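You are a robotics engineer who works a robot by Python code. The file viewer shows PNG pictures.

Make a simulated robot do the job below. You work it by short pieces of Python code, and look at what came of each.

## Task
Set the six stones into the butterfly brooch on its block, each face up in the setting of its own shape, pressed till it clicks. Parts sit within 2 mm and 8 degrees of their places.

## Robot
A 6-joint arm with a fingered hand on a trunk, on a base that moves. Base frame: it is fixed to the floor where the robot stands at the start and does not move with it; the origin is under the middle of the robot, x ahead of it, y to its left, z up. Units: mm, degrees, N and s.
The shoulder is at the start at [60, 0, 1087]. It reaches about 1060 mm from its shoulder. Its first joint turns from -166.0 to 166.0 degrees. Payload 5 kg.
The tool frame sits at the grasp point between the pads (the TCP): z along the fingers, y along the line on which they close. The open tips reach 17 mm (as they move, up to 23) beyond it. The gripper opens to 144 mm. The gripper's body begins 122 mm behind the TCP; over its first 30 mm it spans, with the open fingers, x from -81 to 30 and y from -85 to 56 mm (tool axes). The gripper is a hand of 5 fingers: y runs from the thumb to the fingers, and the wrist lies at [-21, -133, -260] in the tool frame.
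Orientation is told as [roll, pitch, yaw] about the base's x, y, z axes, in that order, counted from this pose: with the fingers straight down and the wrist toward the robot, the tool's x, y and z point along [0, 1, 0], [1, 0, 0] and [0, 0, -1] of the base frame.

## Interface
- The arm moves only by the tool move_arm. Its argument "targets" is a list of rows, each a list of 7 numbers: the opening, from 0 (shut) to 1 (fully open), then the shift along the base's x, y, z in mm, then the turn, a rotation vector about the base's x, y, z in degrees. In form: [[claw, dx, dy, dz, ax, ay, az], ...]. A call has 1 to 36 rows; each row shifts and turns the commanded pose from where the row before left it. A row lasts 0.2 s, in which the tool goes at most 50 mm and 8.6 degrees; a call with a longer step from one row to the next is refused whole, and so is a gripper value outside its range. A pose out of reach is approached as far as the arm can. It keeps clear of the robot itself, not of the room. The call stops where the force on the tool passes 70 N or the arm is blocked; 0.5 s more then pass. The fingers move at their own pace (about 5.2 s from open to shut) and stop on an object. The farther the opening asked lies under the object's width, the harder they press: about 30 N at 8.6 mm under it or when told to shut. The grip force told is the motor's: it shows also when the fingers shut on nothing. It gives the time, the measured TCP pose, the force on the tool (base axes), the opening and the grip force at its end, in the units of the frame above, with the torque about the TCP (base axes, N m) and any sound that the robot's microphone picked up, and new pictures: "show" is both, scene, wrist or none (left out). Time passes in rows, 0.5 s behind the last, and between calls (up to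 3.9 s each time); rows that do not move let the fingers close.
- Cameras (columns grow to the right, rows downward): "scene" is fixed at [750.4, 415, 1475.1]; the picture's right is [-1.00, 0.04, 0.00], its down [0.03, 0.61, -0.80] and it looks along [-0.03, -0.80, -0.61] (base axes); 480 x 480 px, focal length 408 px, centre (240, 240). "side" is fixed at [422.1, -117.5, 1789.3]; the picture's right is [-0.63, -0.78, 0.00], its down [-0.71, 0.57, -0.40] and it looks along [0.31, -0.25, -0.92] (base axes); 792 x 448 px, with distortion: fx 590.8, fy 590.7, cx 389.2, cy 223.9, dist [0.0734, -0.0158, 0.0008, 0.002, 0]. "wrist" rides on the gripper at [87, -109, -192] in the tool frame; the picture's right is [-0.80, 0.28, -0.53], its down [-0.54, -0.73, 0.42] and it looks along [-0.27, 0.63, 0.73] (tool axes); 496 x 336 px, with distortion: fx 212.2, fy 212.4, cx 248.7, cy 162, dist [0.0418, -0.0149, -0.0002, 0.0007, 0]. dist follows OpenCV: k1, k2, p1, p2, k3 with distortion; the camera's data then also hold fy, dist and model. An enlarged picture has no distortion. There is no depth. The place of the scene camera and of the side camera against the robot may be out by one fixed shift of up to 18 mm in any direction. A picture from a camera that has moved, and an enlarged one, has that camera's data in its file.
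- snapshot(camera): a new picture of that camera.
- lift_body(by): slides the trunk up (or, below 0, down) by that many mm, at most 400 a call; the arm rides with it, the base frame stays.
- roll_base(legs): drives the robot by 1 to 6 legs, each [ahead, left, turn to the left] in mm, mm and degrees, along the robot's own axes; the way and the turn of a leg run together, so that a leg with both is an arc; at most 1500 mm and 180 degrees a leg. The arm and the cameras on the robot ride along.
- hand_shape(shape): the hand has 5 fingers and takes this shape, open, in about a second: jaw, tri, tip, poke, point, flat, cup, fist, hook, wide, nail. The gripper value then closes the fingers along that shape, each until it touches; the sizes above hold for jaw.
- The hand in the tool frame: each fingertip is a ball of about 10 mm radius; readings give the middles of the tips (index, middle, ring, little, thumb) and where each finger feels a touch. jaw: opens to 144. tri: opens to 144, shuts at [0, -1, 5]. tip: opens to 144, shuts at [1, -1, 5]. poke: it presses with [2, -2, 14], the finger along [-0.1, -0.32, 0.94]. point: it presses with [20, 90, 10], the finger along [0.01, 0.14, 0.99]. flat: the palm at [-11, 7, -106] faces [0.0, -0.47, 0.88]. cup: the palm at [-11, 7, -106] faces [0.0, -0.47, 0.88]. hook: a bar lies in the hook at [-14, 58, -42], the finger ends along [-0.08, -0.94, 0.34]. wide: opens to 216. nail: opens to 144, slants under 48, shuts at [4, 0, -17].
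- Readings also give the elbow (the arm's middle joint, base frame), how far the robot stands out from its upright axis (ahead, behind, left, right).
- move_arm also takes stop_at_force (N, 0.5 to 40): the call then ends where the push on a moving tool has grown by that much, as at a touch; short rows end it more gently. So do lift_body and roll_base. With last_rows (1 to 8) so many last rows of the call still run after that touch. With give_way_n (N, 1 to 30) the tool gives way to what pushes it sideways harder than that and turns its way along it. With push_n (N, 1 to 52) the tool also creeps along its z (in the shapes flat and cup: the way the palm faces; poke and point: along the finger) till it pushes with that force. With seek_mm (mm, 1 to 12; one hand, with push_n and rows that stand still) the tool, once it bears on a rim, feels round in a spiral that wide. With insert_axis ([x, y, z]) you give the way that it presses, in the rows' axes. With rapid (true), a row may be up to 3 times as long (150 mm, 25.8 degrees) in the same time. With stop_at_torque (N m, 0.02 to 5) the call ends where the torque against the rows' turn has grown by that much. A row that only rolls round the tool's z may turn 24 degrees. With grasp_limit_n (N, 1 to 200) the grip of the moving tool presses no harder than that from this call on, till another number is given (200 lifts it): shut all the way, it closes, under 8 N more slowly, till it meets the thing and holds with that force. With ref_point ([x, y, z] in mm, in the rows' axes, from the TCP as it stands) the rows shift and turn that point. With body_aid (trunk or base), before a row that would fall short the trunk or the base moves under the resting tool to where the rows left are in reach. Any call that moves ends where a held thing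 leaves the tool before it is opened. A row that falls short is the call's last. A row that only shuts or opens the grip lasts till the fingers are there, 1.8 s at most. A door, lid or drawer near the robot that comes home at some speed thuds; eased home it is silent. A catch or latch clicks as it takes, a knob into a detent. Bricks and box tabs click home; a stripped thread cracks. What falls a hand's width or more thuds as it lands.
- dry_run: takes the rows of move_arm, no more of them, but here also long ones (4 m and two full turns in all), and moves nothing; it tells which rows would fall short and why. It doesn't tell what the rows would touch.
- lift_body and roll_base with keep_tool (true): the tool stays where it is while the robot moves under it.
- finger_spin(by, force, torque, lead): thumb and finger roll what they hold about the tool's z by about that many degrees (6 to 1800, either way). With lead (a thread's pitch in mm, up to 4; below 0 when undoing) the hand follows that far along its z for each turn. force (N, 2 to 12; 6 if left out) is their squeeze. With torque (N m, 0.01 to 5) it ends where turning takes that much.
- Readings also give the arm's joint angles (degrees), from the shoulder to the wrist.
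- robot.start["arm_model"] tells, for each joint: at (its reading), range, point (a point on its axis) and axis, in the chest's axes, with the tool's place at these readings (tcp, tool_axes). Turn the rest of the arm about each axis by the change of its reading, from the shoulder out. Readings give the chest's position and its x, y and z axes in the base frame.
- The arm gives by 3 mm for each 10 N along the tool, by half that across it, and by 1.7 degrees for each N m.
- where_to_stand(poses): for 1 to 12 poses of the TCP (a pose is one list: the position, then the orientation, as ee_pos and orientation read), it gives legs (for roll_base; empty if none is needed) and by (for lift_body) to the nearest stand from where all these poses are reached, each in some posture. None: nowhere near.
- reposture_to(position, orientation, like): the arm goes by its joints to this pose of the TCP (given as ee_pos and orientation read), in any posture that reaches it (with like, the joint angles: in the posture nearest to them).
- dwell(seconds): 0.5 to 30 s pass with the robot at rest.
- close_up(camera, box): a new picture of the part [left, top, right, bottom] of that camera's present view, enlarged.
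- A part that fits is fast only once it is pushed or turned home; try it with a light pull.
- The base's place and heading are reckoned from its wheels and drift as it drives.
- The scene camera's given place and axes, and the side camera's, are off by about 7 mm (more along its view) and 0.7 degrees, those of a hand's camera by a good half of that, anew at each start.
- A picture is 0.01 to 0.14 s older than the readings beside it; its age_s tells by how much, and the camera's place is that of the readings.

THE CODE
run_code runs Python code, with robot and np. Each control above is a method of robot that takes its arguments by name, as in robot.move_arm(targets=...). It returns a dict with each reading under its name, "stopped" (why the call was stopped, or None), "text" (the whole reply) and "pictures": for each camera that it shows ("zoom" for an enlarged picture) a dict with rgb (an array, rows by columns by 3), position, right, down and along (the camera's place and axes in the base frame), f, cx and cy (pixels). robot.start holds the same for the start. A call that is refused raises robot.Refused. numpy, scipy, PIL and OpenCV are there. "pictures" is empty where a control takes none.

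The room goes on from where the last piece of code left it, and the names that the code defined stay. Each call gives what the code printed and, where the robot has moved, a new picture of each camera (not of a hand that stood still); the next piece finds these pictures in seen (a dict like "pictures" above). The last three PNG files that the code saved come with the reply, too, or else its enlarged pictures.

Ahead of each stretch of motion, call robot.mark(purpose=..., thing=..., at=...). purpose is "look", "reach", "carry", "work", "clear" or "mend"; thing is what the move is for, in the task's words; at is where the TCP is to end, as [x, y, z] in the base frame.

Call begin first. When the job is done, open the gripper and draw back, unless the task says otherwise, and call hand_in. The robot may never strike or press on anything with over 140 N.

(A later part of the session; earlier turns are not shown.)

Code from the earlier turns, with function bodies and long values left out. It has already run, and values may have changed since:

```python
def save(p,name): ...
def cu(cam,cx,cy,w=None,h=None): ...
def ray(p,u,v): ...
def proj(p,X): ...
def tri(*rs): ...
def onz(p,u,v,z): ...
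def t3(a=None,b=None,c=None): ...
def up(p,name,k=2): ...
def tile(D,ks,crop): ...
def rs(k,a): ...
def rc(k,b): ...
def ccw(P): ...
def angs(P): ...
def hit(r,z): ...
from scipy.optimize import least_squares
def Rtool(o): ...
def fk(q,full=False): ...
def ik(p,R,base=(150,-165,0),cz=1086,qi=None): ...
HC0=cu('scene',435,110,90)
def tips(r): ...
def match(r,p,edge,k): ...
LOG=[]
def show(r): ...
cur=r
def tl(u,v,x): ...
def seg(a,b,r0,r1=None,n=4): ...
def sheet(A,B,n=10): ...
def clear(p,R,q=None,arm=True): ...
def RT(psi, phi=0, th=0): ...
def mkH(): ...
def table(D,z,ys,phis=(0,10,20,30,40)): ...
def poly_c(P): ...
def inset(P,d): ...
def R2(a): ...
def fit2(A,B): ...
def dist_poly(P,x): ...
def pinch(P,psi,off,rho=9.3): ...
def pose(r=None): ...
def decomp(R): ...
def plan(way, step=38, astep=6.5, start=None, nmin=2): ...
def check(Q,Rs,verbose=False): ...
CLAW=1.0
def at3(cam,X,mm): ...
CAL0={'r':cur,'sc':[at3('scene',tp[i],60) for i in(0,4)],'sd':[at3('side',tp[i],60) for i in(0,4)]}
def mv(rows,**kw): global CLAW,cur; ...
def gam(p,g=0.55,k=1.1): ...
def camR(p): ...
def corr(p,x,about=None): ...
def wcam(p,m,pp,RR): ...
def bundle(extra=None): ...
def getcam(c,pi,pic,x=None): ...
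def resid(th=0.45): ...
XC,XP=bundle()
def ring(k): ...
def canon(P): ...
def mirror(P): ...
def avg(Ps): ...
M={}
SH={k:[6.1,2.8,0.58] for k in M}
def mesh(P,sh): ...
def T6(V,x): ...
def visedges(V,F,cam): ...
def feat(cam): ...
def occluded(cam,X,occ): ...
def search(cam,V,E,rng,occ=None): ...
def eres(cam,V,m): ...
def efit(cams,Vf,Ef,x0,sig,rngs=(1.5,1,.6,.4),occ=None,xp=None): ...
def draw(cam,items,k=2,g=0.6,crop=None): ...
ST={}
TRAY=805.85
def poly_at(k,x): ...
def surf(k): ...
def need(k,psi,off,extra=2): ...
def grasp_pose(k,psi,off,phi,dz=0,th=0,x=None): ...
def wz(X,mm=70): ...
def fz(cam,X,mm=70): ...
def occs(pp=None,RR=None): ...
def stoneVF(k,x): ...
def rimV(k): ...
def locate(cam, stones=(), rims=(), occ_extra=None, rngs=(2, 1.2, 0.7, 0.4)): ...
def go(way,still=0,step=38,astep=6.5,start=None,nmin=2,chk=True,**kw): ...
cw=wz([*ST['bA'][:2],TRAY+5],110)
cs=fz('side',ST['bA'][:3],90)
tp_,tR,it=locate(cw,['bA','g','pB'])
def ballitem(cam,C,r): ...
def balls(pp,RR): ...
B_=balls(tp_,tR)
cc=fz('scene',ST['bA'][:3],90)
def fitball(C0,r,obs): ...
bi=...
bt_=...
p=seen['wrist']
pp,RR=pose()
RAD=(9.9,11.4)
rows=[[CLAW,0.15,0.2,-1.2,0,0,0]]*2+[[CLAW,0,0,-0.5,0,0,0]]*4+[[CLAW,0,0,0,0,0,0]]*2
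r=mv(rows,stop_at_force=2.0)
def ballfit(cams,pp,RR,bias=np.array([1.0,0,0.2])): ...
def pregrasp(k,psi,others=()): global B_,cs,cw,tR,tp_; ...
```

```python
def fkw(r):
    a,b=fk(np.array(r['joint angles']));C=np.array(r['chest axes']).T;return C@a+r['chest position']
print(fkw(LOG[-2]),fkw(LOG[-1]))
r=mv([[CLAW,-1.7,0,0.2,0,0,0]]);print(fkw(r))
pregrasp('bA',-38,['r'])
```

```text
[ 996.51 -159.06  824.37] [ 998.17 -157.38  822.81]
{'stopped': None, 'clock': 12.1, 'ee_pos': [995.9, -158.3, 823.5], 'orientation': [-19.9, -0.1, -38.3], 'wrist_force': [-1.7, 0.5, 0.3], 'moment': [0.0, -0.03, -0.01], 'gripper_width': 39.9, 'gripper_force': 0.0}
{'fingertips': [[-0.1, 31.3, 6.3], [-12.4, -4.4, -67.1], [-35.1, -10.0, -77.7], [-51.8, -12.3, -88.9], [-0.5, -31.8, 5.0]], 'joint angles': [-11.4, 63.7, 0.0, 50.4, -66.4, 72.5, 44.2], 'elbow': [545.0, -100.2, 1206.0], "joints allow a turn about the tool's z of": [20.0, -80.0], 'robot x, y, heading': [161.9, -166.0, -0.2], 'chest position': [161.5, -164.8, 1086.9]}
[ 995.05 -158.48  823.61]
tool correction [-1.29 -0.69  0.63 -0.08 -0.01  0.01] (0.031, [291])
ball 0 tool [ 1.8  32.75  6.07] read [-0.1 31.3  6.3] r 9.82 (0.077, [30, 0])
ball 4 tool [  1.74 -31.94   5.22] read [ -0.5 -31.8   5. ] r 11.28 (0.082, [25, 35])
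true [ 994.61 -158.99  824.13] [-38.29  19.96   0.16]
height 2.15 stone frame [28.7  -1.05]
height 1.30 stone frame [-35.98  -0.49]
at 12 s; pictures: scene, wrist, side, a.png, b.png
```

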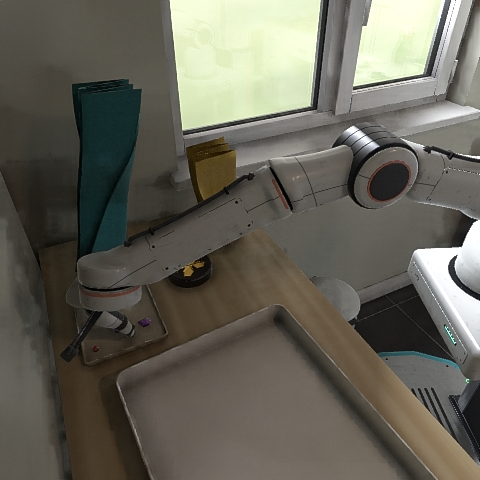

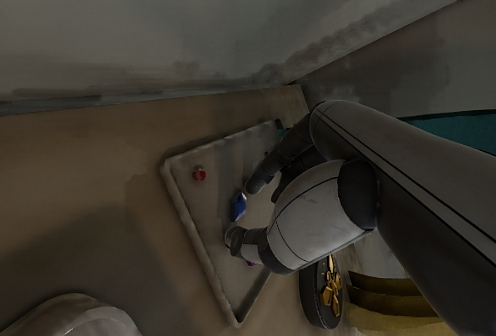

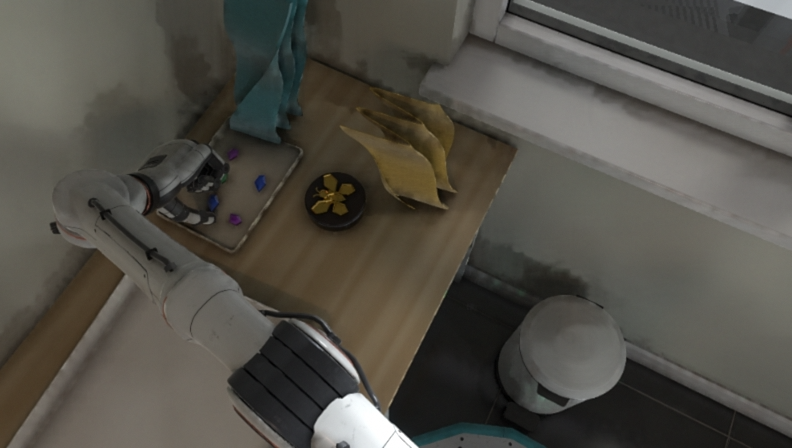

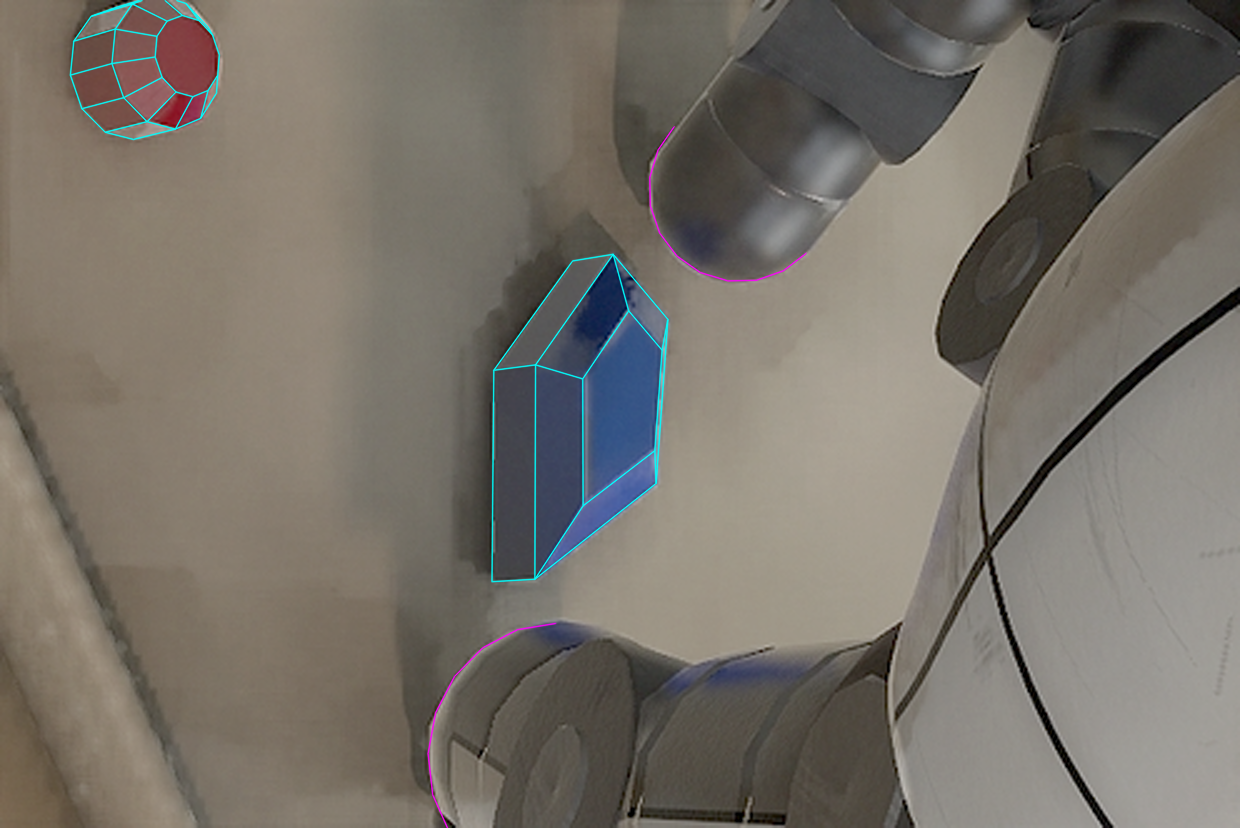

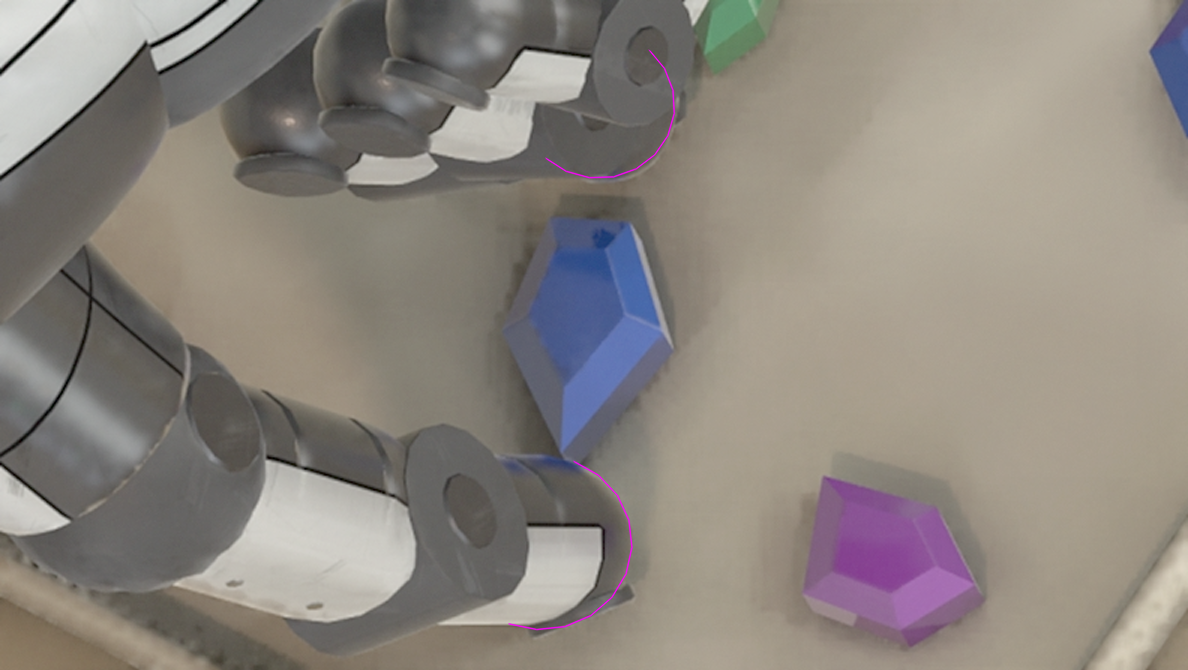

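```python
r=mv([[CLAW,0.85,0.6,-1.1,0,0,0],[0,0,0,0,0,0,0],[0,0,0,0,0,0,0]],grasp_limit_n=4)
def fitstone(k,cams,x0,sig=(1.5,1.5,1.5,6,4,4),rngs=(2,1.4,.9,.6,.4),occ=None,multi=False):
    V,F=mesh(M[k],SH[k]);best=None
    starts=[np.zeros(6)]
    if multi: starts+=[np.array(d,float) for d in[(1.5,0,0,0,0,0),(-1.5,0,0,0,0,0),(0,1.5,0,0,0,0),(0,-1.5,0,0,0,0),(0,0,1.5,0,0,0),(0,0,-1.5,0,0,0),(0,0,0,8,0,0),(0,0,0,-8,0,0)]]
    for d in starts:
        x,info=efit(cams,lambda x,i:T6(V,x),lambda V,c:visedges(V,F,c),np.array(x0[:6])+d,sig,rngs=rngs,occ=occ,xp=x0[:6])
        if best is None or info[0]<best[1][0]: best=(x,info)
    x,info=best
    print(k,'pose',x,info)
    return x,[(T6(V,x),visedges(T6(V,x),F,c),(255,255,0)) for c in cams]
cw=wz([*ST['bA'][:2],TRAY+7],85);cs=fz('side',ST['bA'][:3],90)
x,its=fitstone('bA',[cs],ST['bA'],sig=(1.5,1.5,.3,6,2,2),occ=occs());print(ST['bA'])
up(gam(cw),'a.png',2.5);save(draw(cs,its,1.5),'b.png')
```

```text
{'stopped': None, 'clock': 13.8, 'ee_pos': [996.0, -158.3, 823.9], 'orientation': [-19.9, -0.2, -38.3], 'wrist_force': [1.2, -0.4, 3.1], 'moment': [0.01, 0.02, 0.0], 'gripper_width': 22.6, 'gripper_force': 4.0}
{'mean force': [0.46, -0.68, 2.36], 'fingertips': [[1.3, 16.8, 4.8], [-12.6, -5.0, -75.4], [-35.0, -10.1, -85.9], [-52.4, -9.6, -94.7], [-0.2, -20.2, 3.2]], 'touch': [[3.2, 13.5, 11.3], None, None, None, [2.8, -16.7, 12.5]], 'joint angles': [-11.4, 64.1, 0.0, 49.7, -66.4, 72.9, 43.9], 'elbow': [549.0, -96.9, 1204.3], "joints allow a turn about the tool's z of": [20.0, -80.0], 'robot x, y, heading': [161.9, -166.0, -0.2], 'chest position': [161.3, -164.9, 1086.9]}
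bA pose [ 996.34 -158.68  805.8   141.47    5.81    0.74] (0.021, [102])
[ 998.12 -161.09  805.86  140.2     0.12   -0.21]
at 14 s; pictures: scene, wrist, side, a.png, b.png
```

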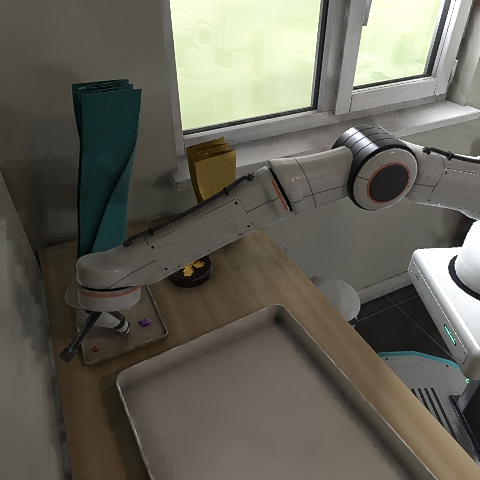

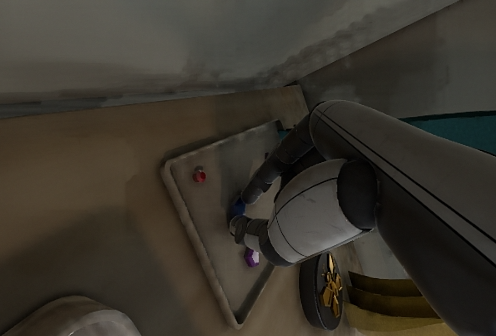

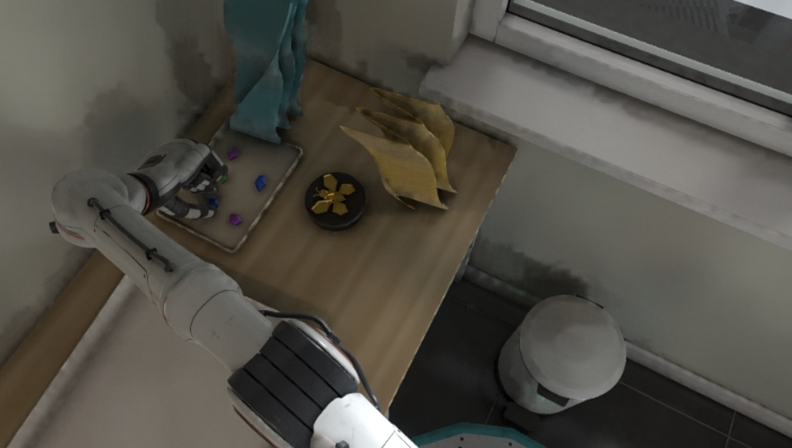

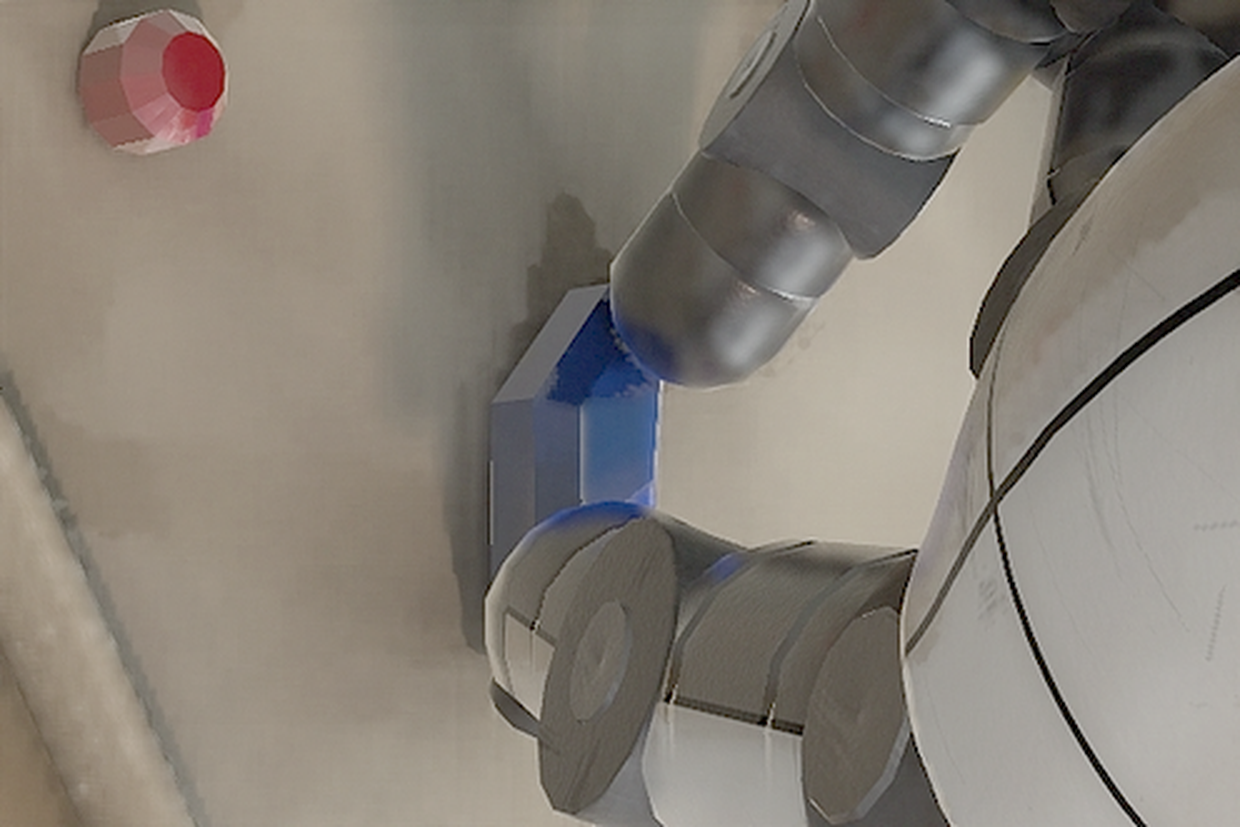

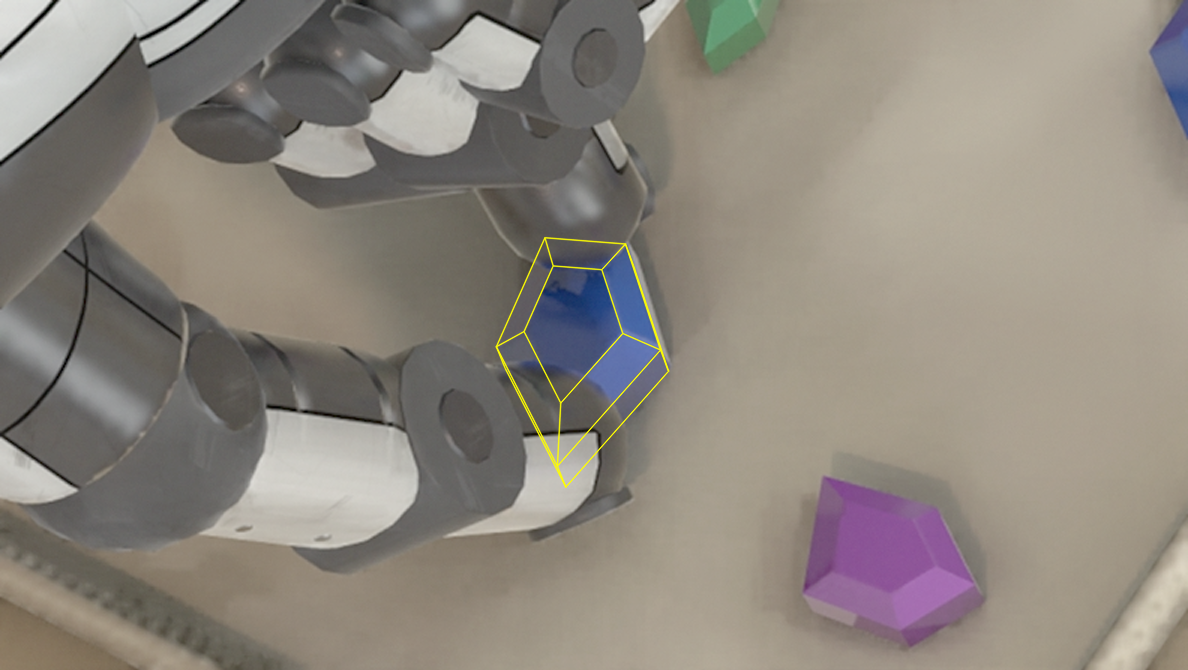

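```python
tp_,tR,it=locate(cw,['r']);print(tp_,decomp(tR))
B_,items=ballfit([cw,cs],tp_,tR)
pp,RR=pose()
cw2=wcam(cw,XC[12:18],tp_,tR)
x,its=fitstone('bA',[cw2,cs],np.r_[996.3,-158.7,805.8,141,0,0],sig=(1.5,1.5,1,6,2,2),occ=occs(tp_,tR))
for b,r_ in zip(B_,RAD): print('height %.2f'%(b[2]-r_-TRAY),'stone frame',R2(38)@(b[:2]-x[:2]))
save(draw(cw2,[its[0]]+items[0],2.5),'a.png');save(draw(cs,[its[1]]+items[1],1.5),'b.png')
up(gam(fz('scene',ST['bA'][:3],70)),'c.png',2)
```

```text
tool correction [-0.03 -0.54  0.16 -0.01  0.   -0.01] (0.031, [122])
[ 995.97 -158.84  824.06] [-38.31  19.91   0.21]
ball 0 tool [ 2.14 16.89  4.05] read [ 1.3 16.8  4.8] r 9.87 (0.077, [33, 21])
ball 4 tool [  1.09 -20.65   3.24] read [ -0.2 -20.2   3.2] r 11.16 (0.103, [35, 34])
bA pose [ 996.33 -158.81  806.    140.39    2.87   -0.9 ] (0.05, [126, 100])
height 3.83 stone frame [16.65  0.3 ]
height 3.31 stone frame [-20.89  -0.21]
at 14 s; pictures: a.png, b.png, c.png
```

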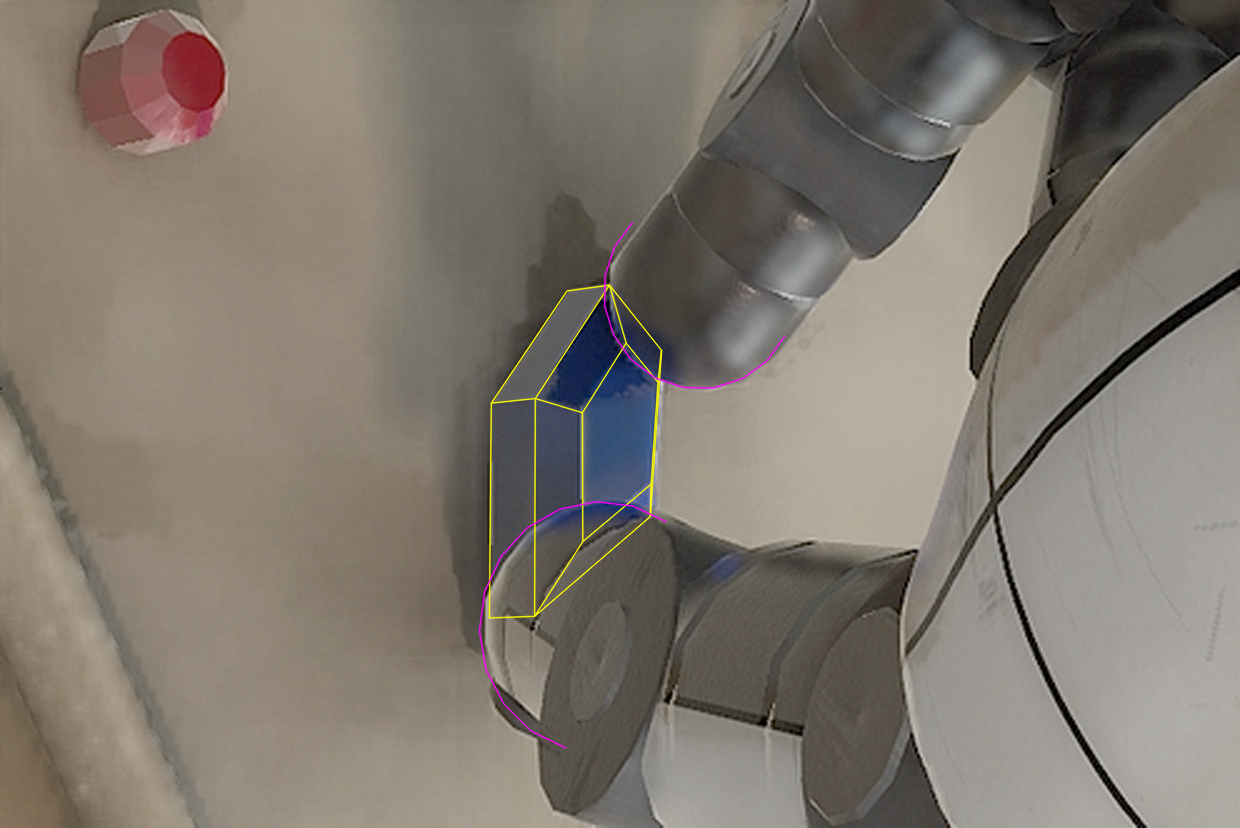

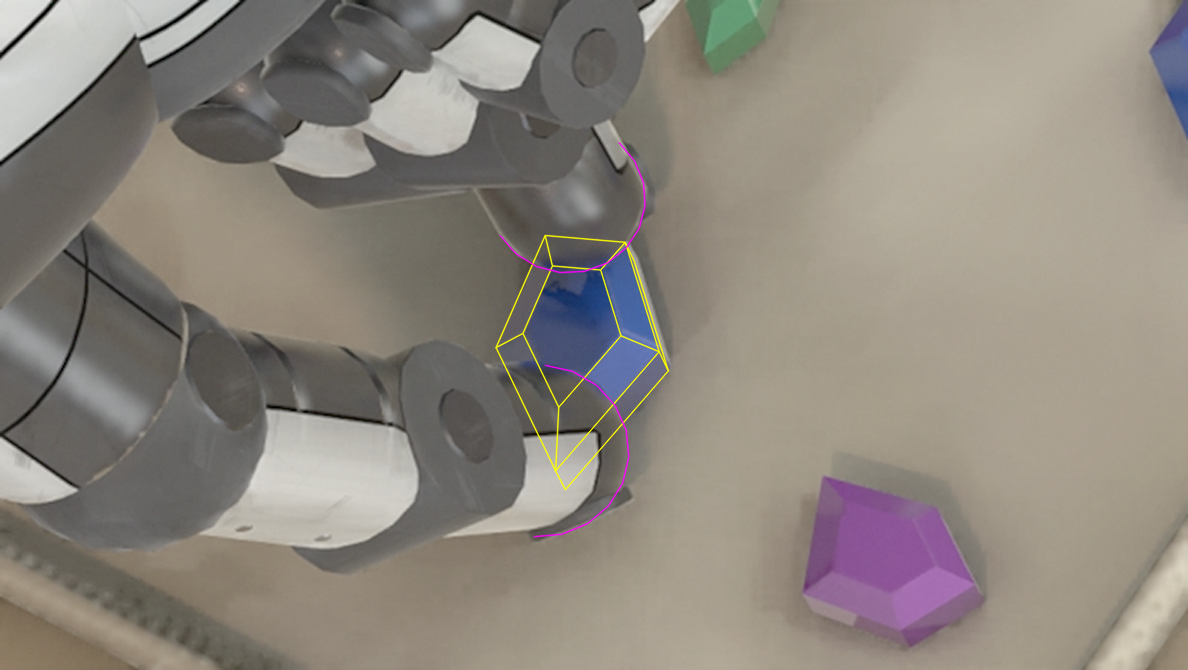

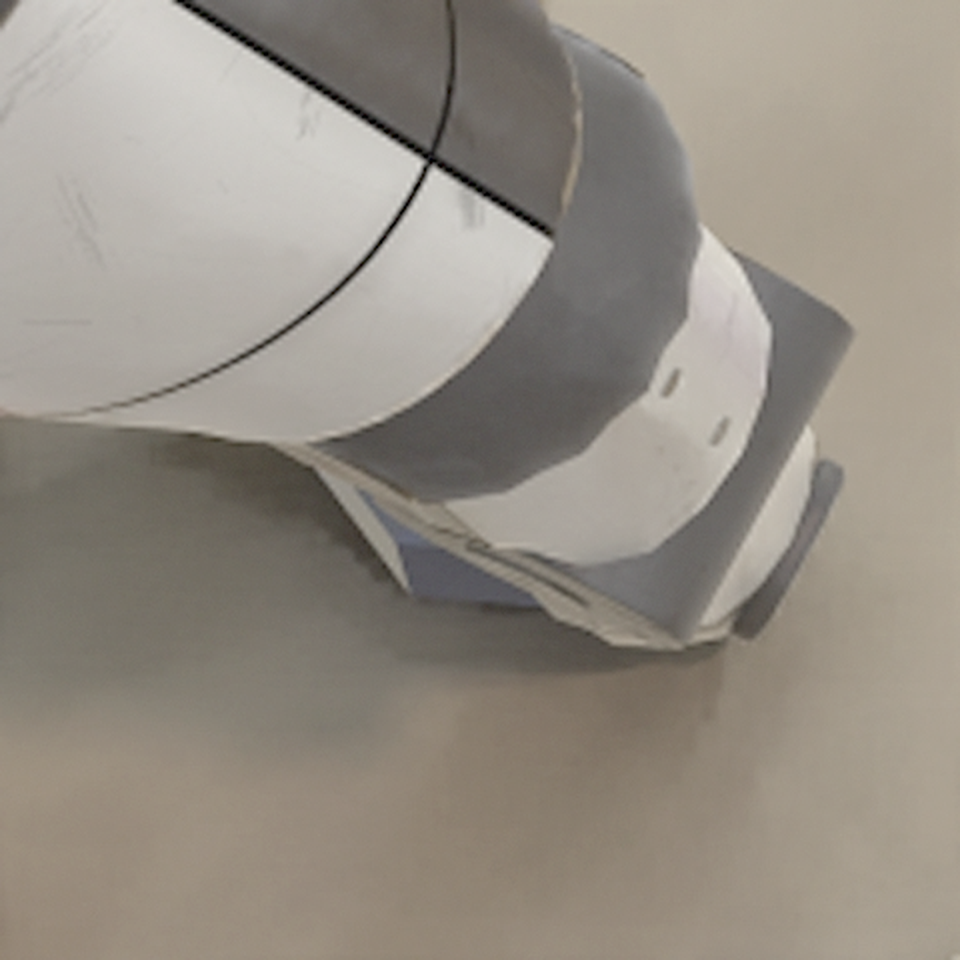

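```python
robot.mark(purpose='mend',thing='blue wing stone',at=[996,-158,842])
r=mv([[0.3,0,0,2,0,0,0],[0.3,0,0,7,0,0,0],[0.3,0,0,9,0,0,0]])
r=robot.hand_shape(shape='nail');cur=r;show(r)
```

```text
{'stopped': None, 'clock': 14.9, 'ee_pos': [995.9, -157.0, 840.0], 'orientation': [-19.9, -0.1, -38.3], 'wrist_force': [0.0, -0.6, -0.3], 'moment': [0.0, -0.03, 0.0], 'gripper_width': 42.2, 'gripper_force': 0.0}
{'fingertips': [[0.8, 32.8, 5.5], [-12.8, -5.8, -67.6], [-35.1, -10.2, -80.4], [-51.7, -10.6, -89.0], [-0.3, -34.1, 4.3]], 'joint angles': [-11.4, 62.7, 0.0, 49.8, -66.2, 74.0, 42.4], 'elbow': [542.9, -99.7, 1213.9], "joints allow a turn about the tool's z of": [20.0, -80.0], 'robot x, y, heading': [161.9, -166.0, -0.2], 'chest position': [161.5, -164.8, 1086.9]}
{'stopped': None, 'clock': 15.8, 'ee_pos': [996.0, -157.2, 840.2], 'orientation': [-19.9, -0.1, -38.3], 'wrist_force': [-0.3, 0.0, 0.2], 'moment': [-0.01, 0.01, 0.02], 'gripper_width': 139.0, 'gripper_force': 0.1}
{'fingertips': [[-0.2, 79.0, 5.2], [-13.0, -5.0, -67.6], [-34.5, -9.8, -78.5], [-52.4, -10.9, -89.0], [0.0, -82.1, 3.2]], 'joint angles': [-11.4, 62.7, 0.0, 49.7, -66.2, 74.0, 42.4], 'elbow': [542.9, -99.7, 1213.9], 'robot x, y, heading': [161.9, -166.0, -0.2], 'chest position': [161.5, -164.8, 1086.9]}
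at 16 s; pictures: scene, wrist, side
```

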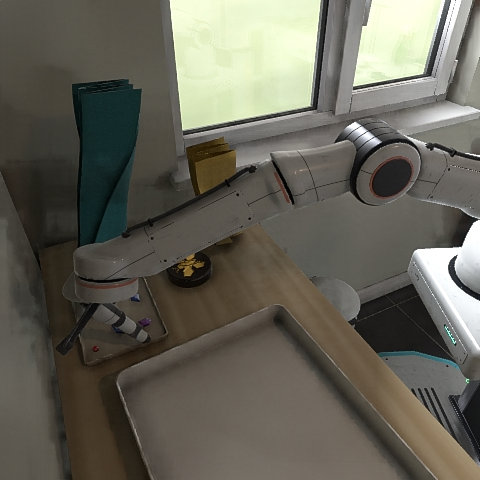

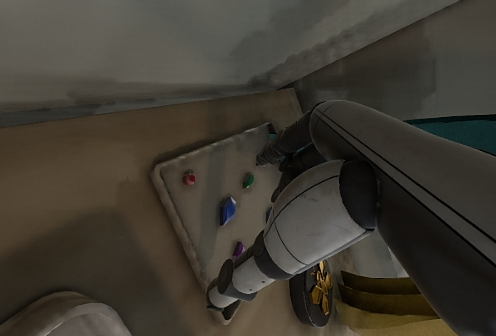

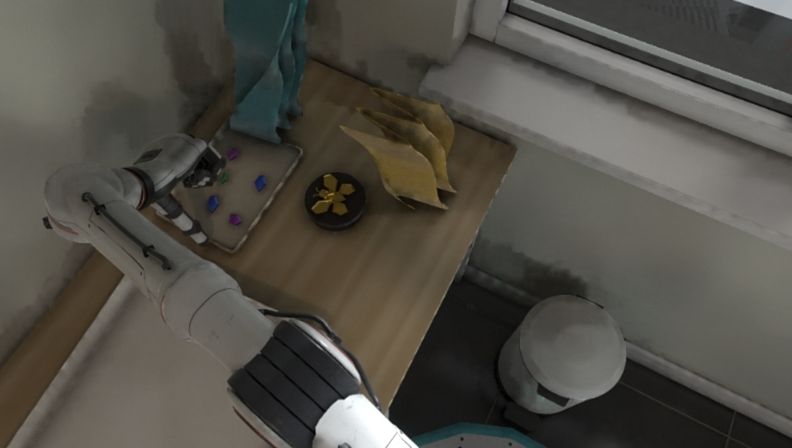

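```python
CLAW=1.0
robot.mark(purpose='reach',thing='blue wing stone',at=[996,-158,805])
r=mv([[0.30,0,0,0,0,0,0]]*2,grasp_limit_n=200)
if r['gripper_width']>50: r=mv([[0.30,0,0,0,0,0,0]]*4)
tp=tips(cur);mid=(tp[0]+tp[4])/2
cw=wz(mid-[0,0,10],110);cs=fz('side',mid,110);cc=fz('scene',mid,120)
up(gam(cw),'a.png',3);up(gam(cs),'b.png',2);up(gam(cc),'c.png',2)
```

```text
{'stopped': None, 'clock': 18.3, 'ee_pos': [996.0, -157.2, 840.2], 'orientation': [-19.9, -0.1, -38.3], 'wrist_force': [-0.2, -0.2, 0.9], 'moment': [-0.04, 0.0, -0.01], 'gripper_width': 40.0, 'gripper_force': 0.0}
{'mean force': [0.08, -0.13, 0.02], 'fingertips': [[2.9, 29.5, -17.4], [-13.0, -5.0, -67.6], [-34.7, -8.8, -79.8], [-52.4, -10.9, -89.0], [1.5, -32.7, -16.7]], 'joint angles': [-11.4, 62.7, 0.0, 49.7, -66.2, 74.0, 42.4], 'elbow': [542.9, -99.7, 1213.9], "joints allow a turn about the tool's z of": [20.0, -80.0], 'robot x, y, heading': [161.9, -166.0, -0.2], 'chest position': [161.5, -164.8, 1086.9]}
at 18 s; pictures: scene, wrist, side, a.png, b.png, c.png
```

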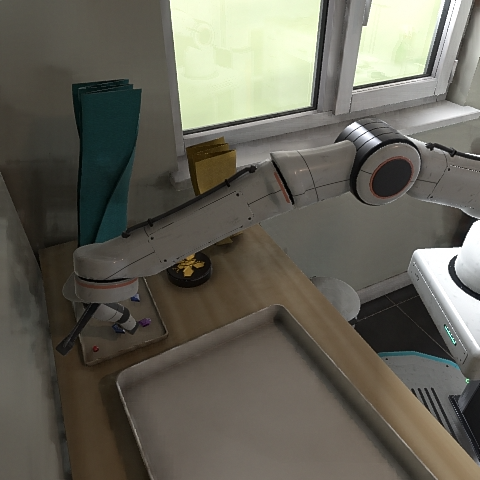

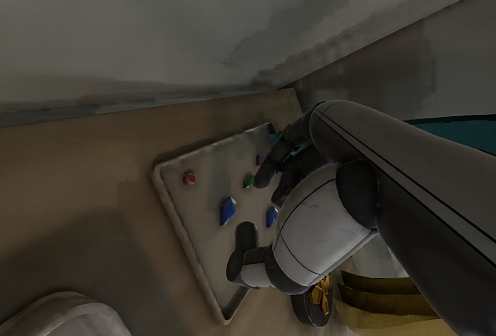

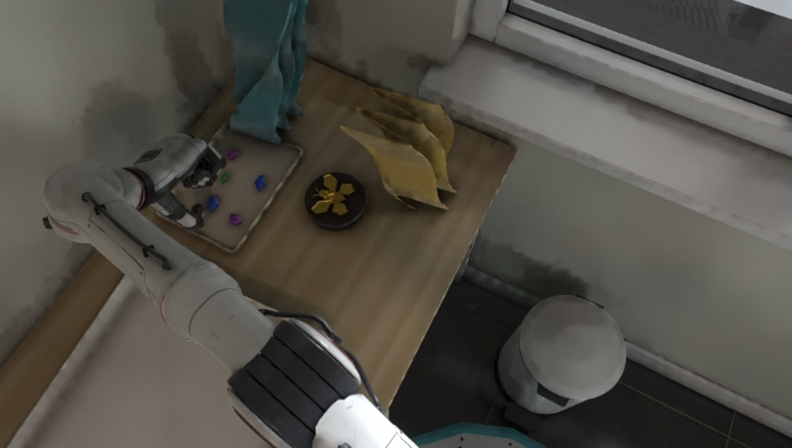

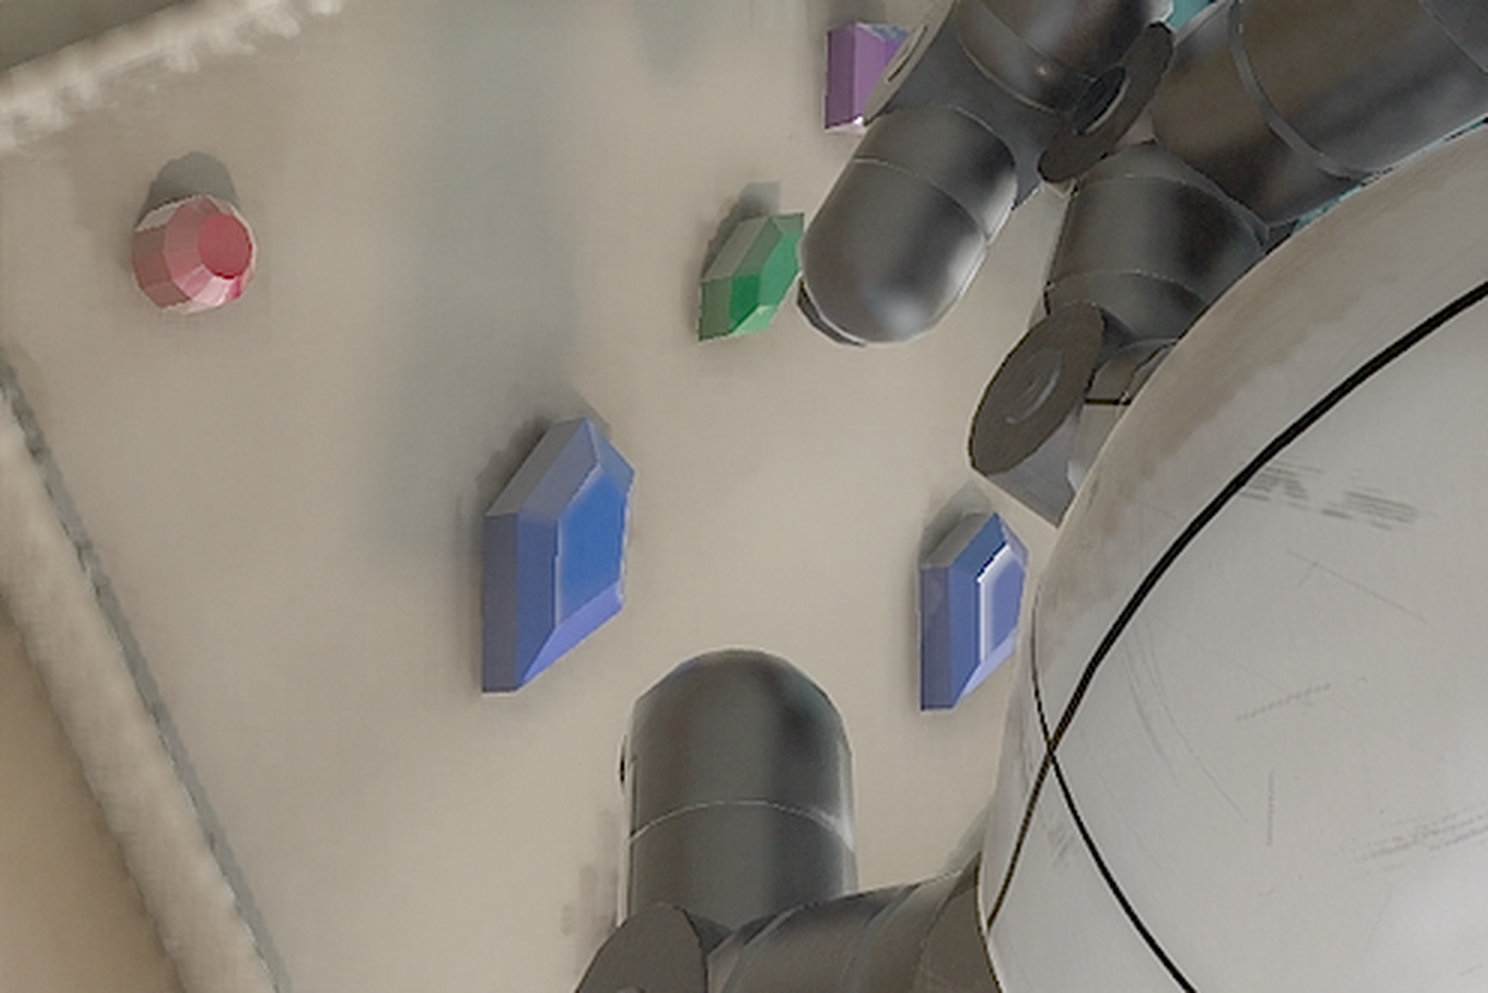

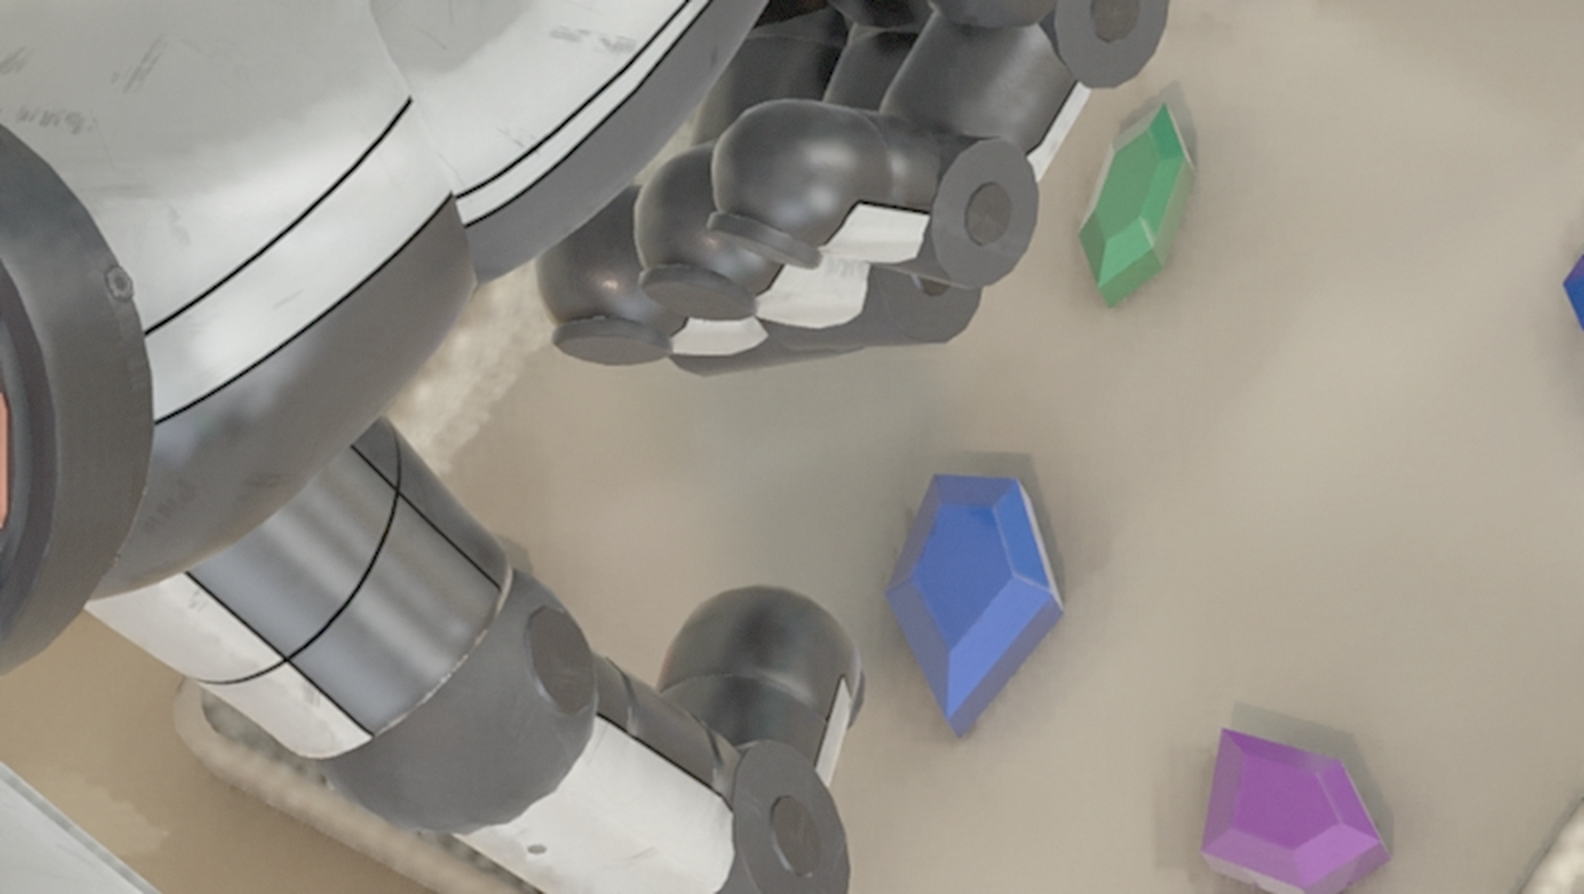

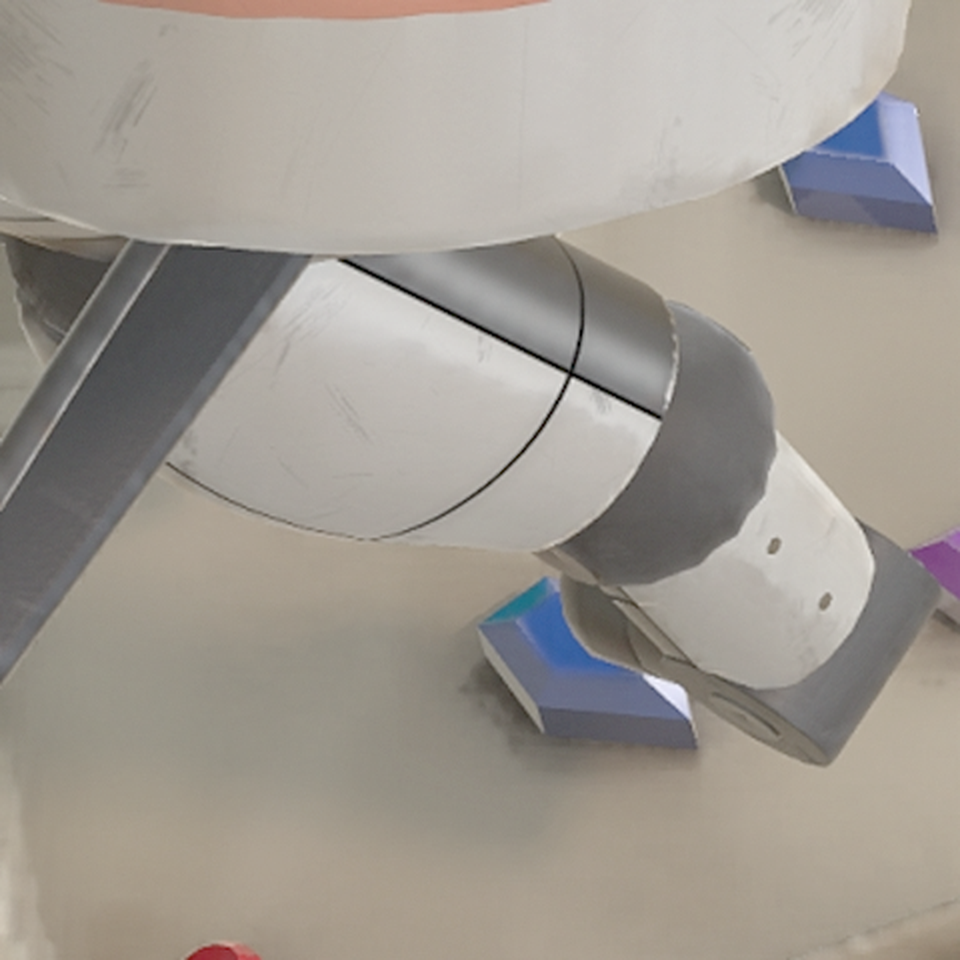

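```python
pp,RR=pose()
def plane(c,a,b,k):
    n=np.cross(ray(c,a[0]/k,a[1]/k)[1],ray(c,b[0]/k,b[1]/k)[1]);return n/np.linalg.norm(n)
N=np.array([plane(cw,(626,740),(619,915),3),plane(cw,(852,770),(858,890),3),plane(cs,(858,700),(828,790),2),plane(cc,(590,655),(690,685),2)])
u_,s_,v_=np.linalg.svd(N);print('thumb axis',RR.T@v_[-1],s_)
N=np.array([plane(cw,(812,225),(868,130),3),plane(cw,(965,290),(1013,205),3)])
print('index axis',RR.T@np.cross(*N)/np.linalg.norm(np.cross(*N)))
w1_=wz(tp[0],35);w2_=wz(tp[4]+RR@[0,-12,0],55)
up(np.vstack([gam(w1_),gam(w2_)]),'a.png',2)
im=np.hstack([gam(CAL0['sc'][0])[100:320,170:400],gam(CAL0['sc'][1])[100:320,170:400]]);up(im,'b.png',3.4)
up(gam(HC0)[300:470,0:150],'c.png',6)
```

```text
thumb axis [-0.12 -0.93 -0.35] [1.74 0.99 0.02]
index axis [ 0.01 -0.89  0.46]
at 18 s; pictures: a.png, b.png, c.png
```

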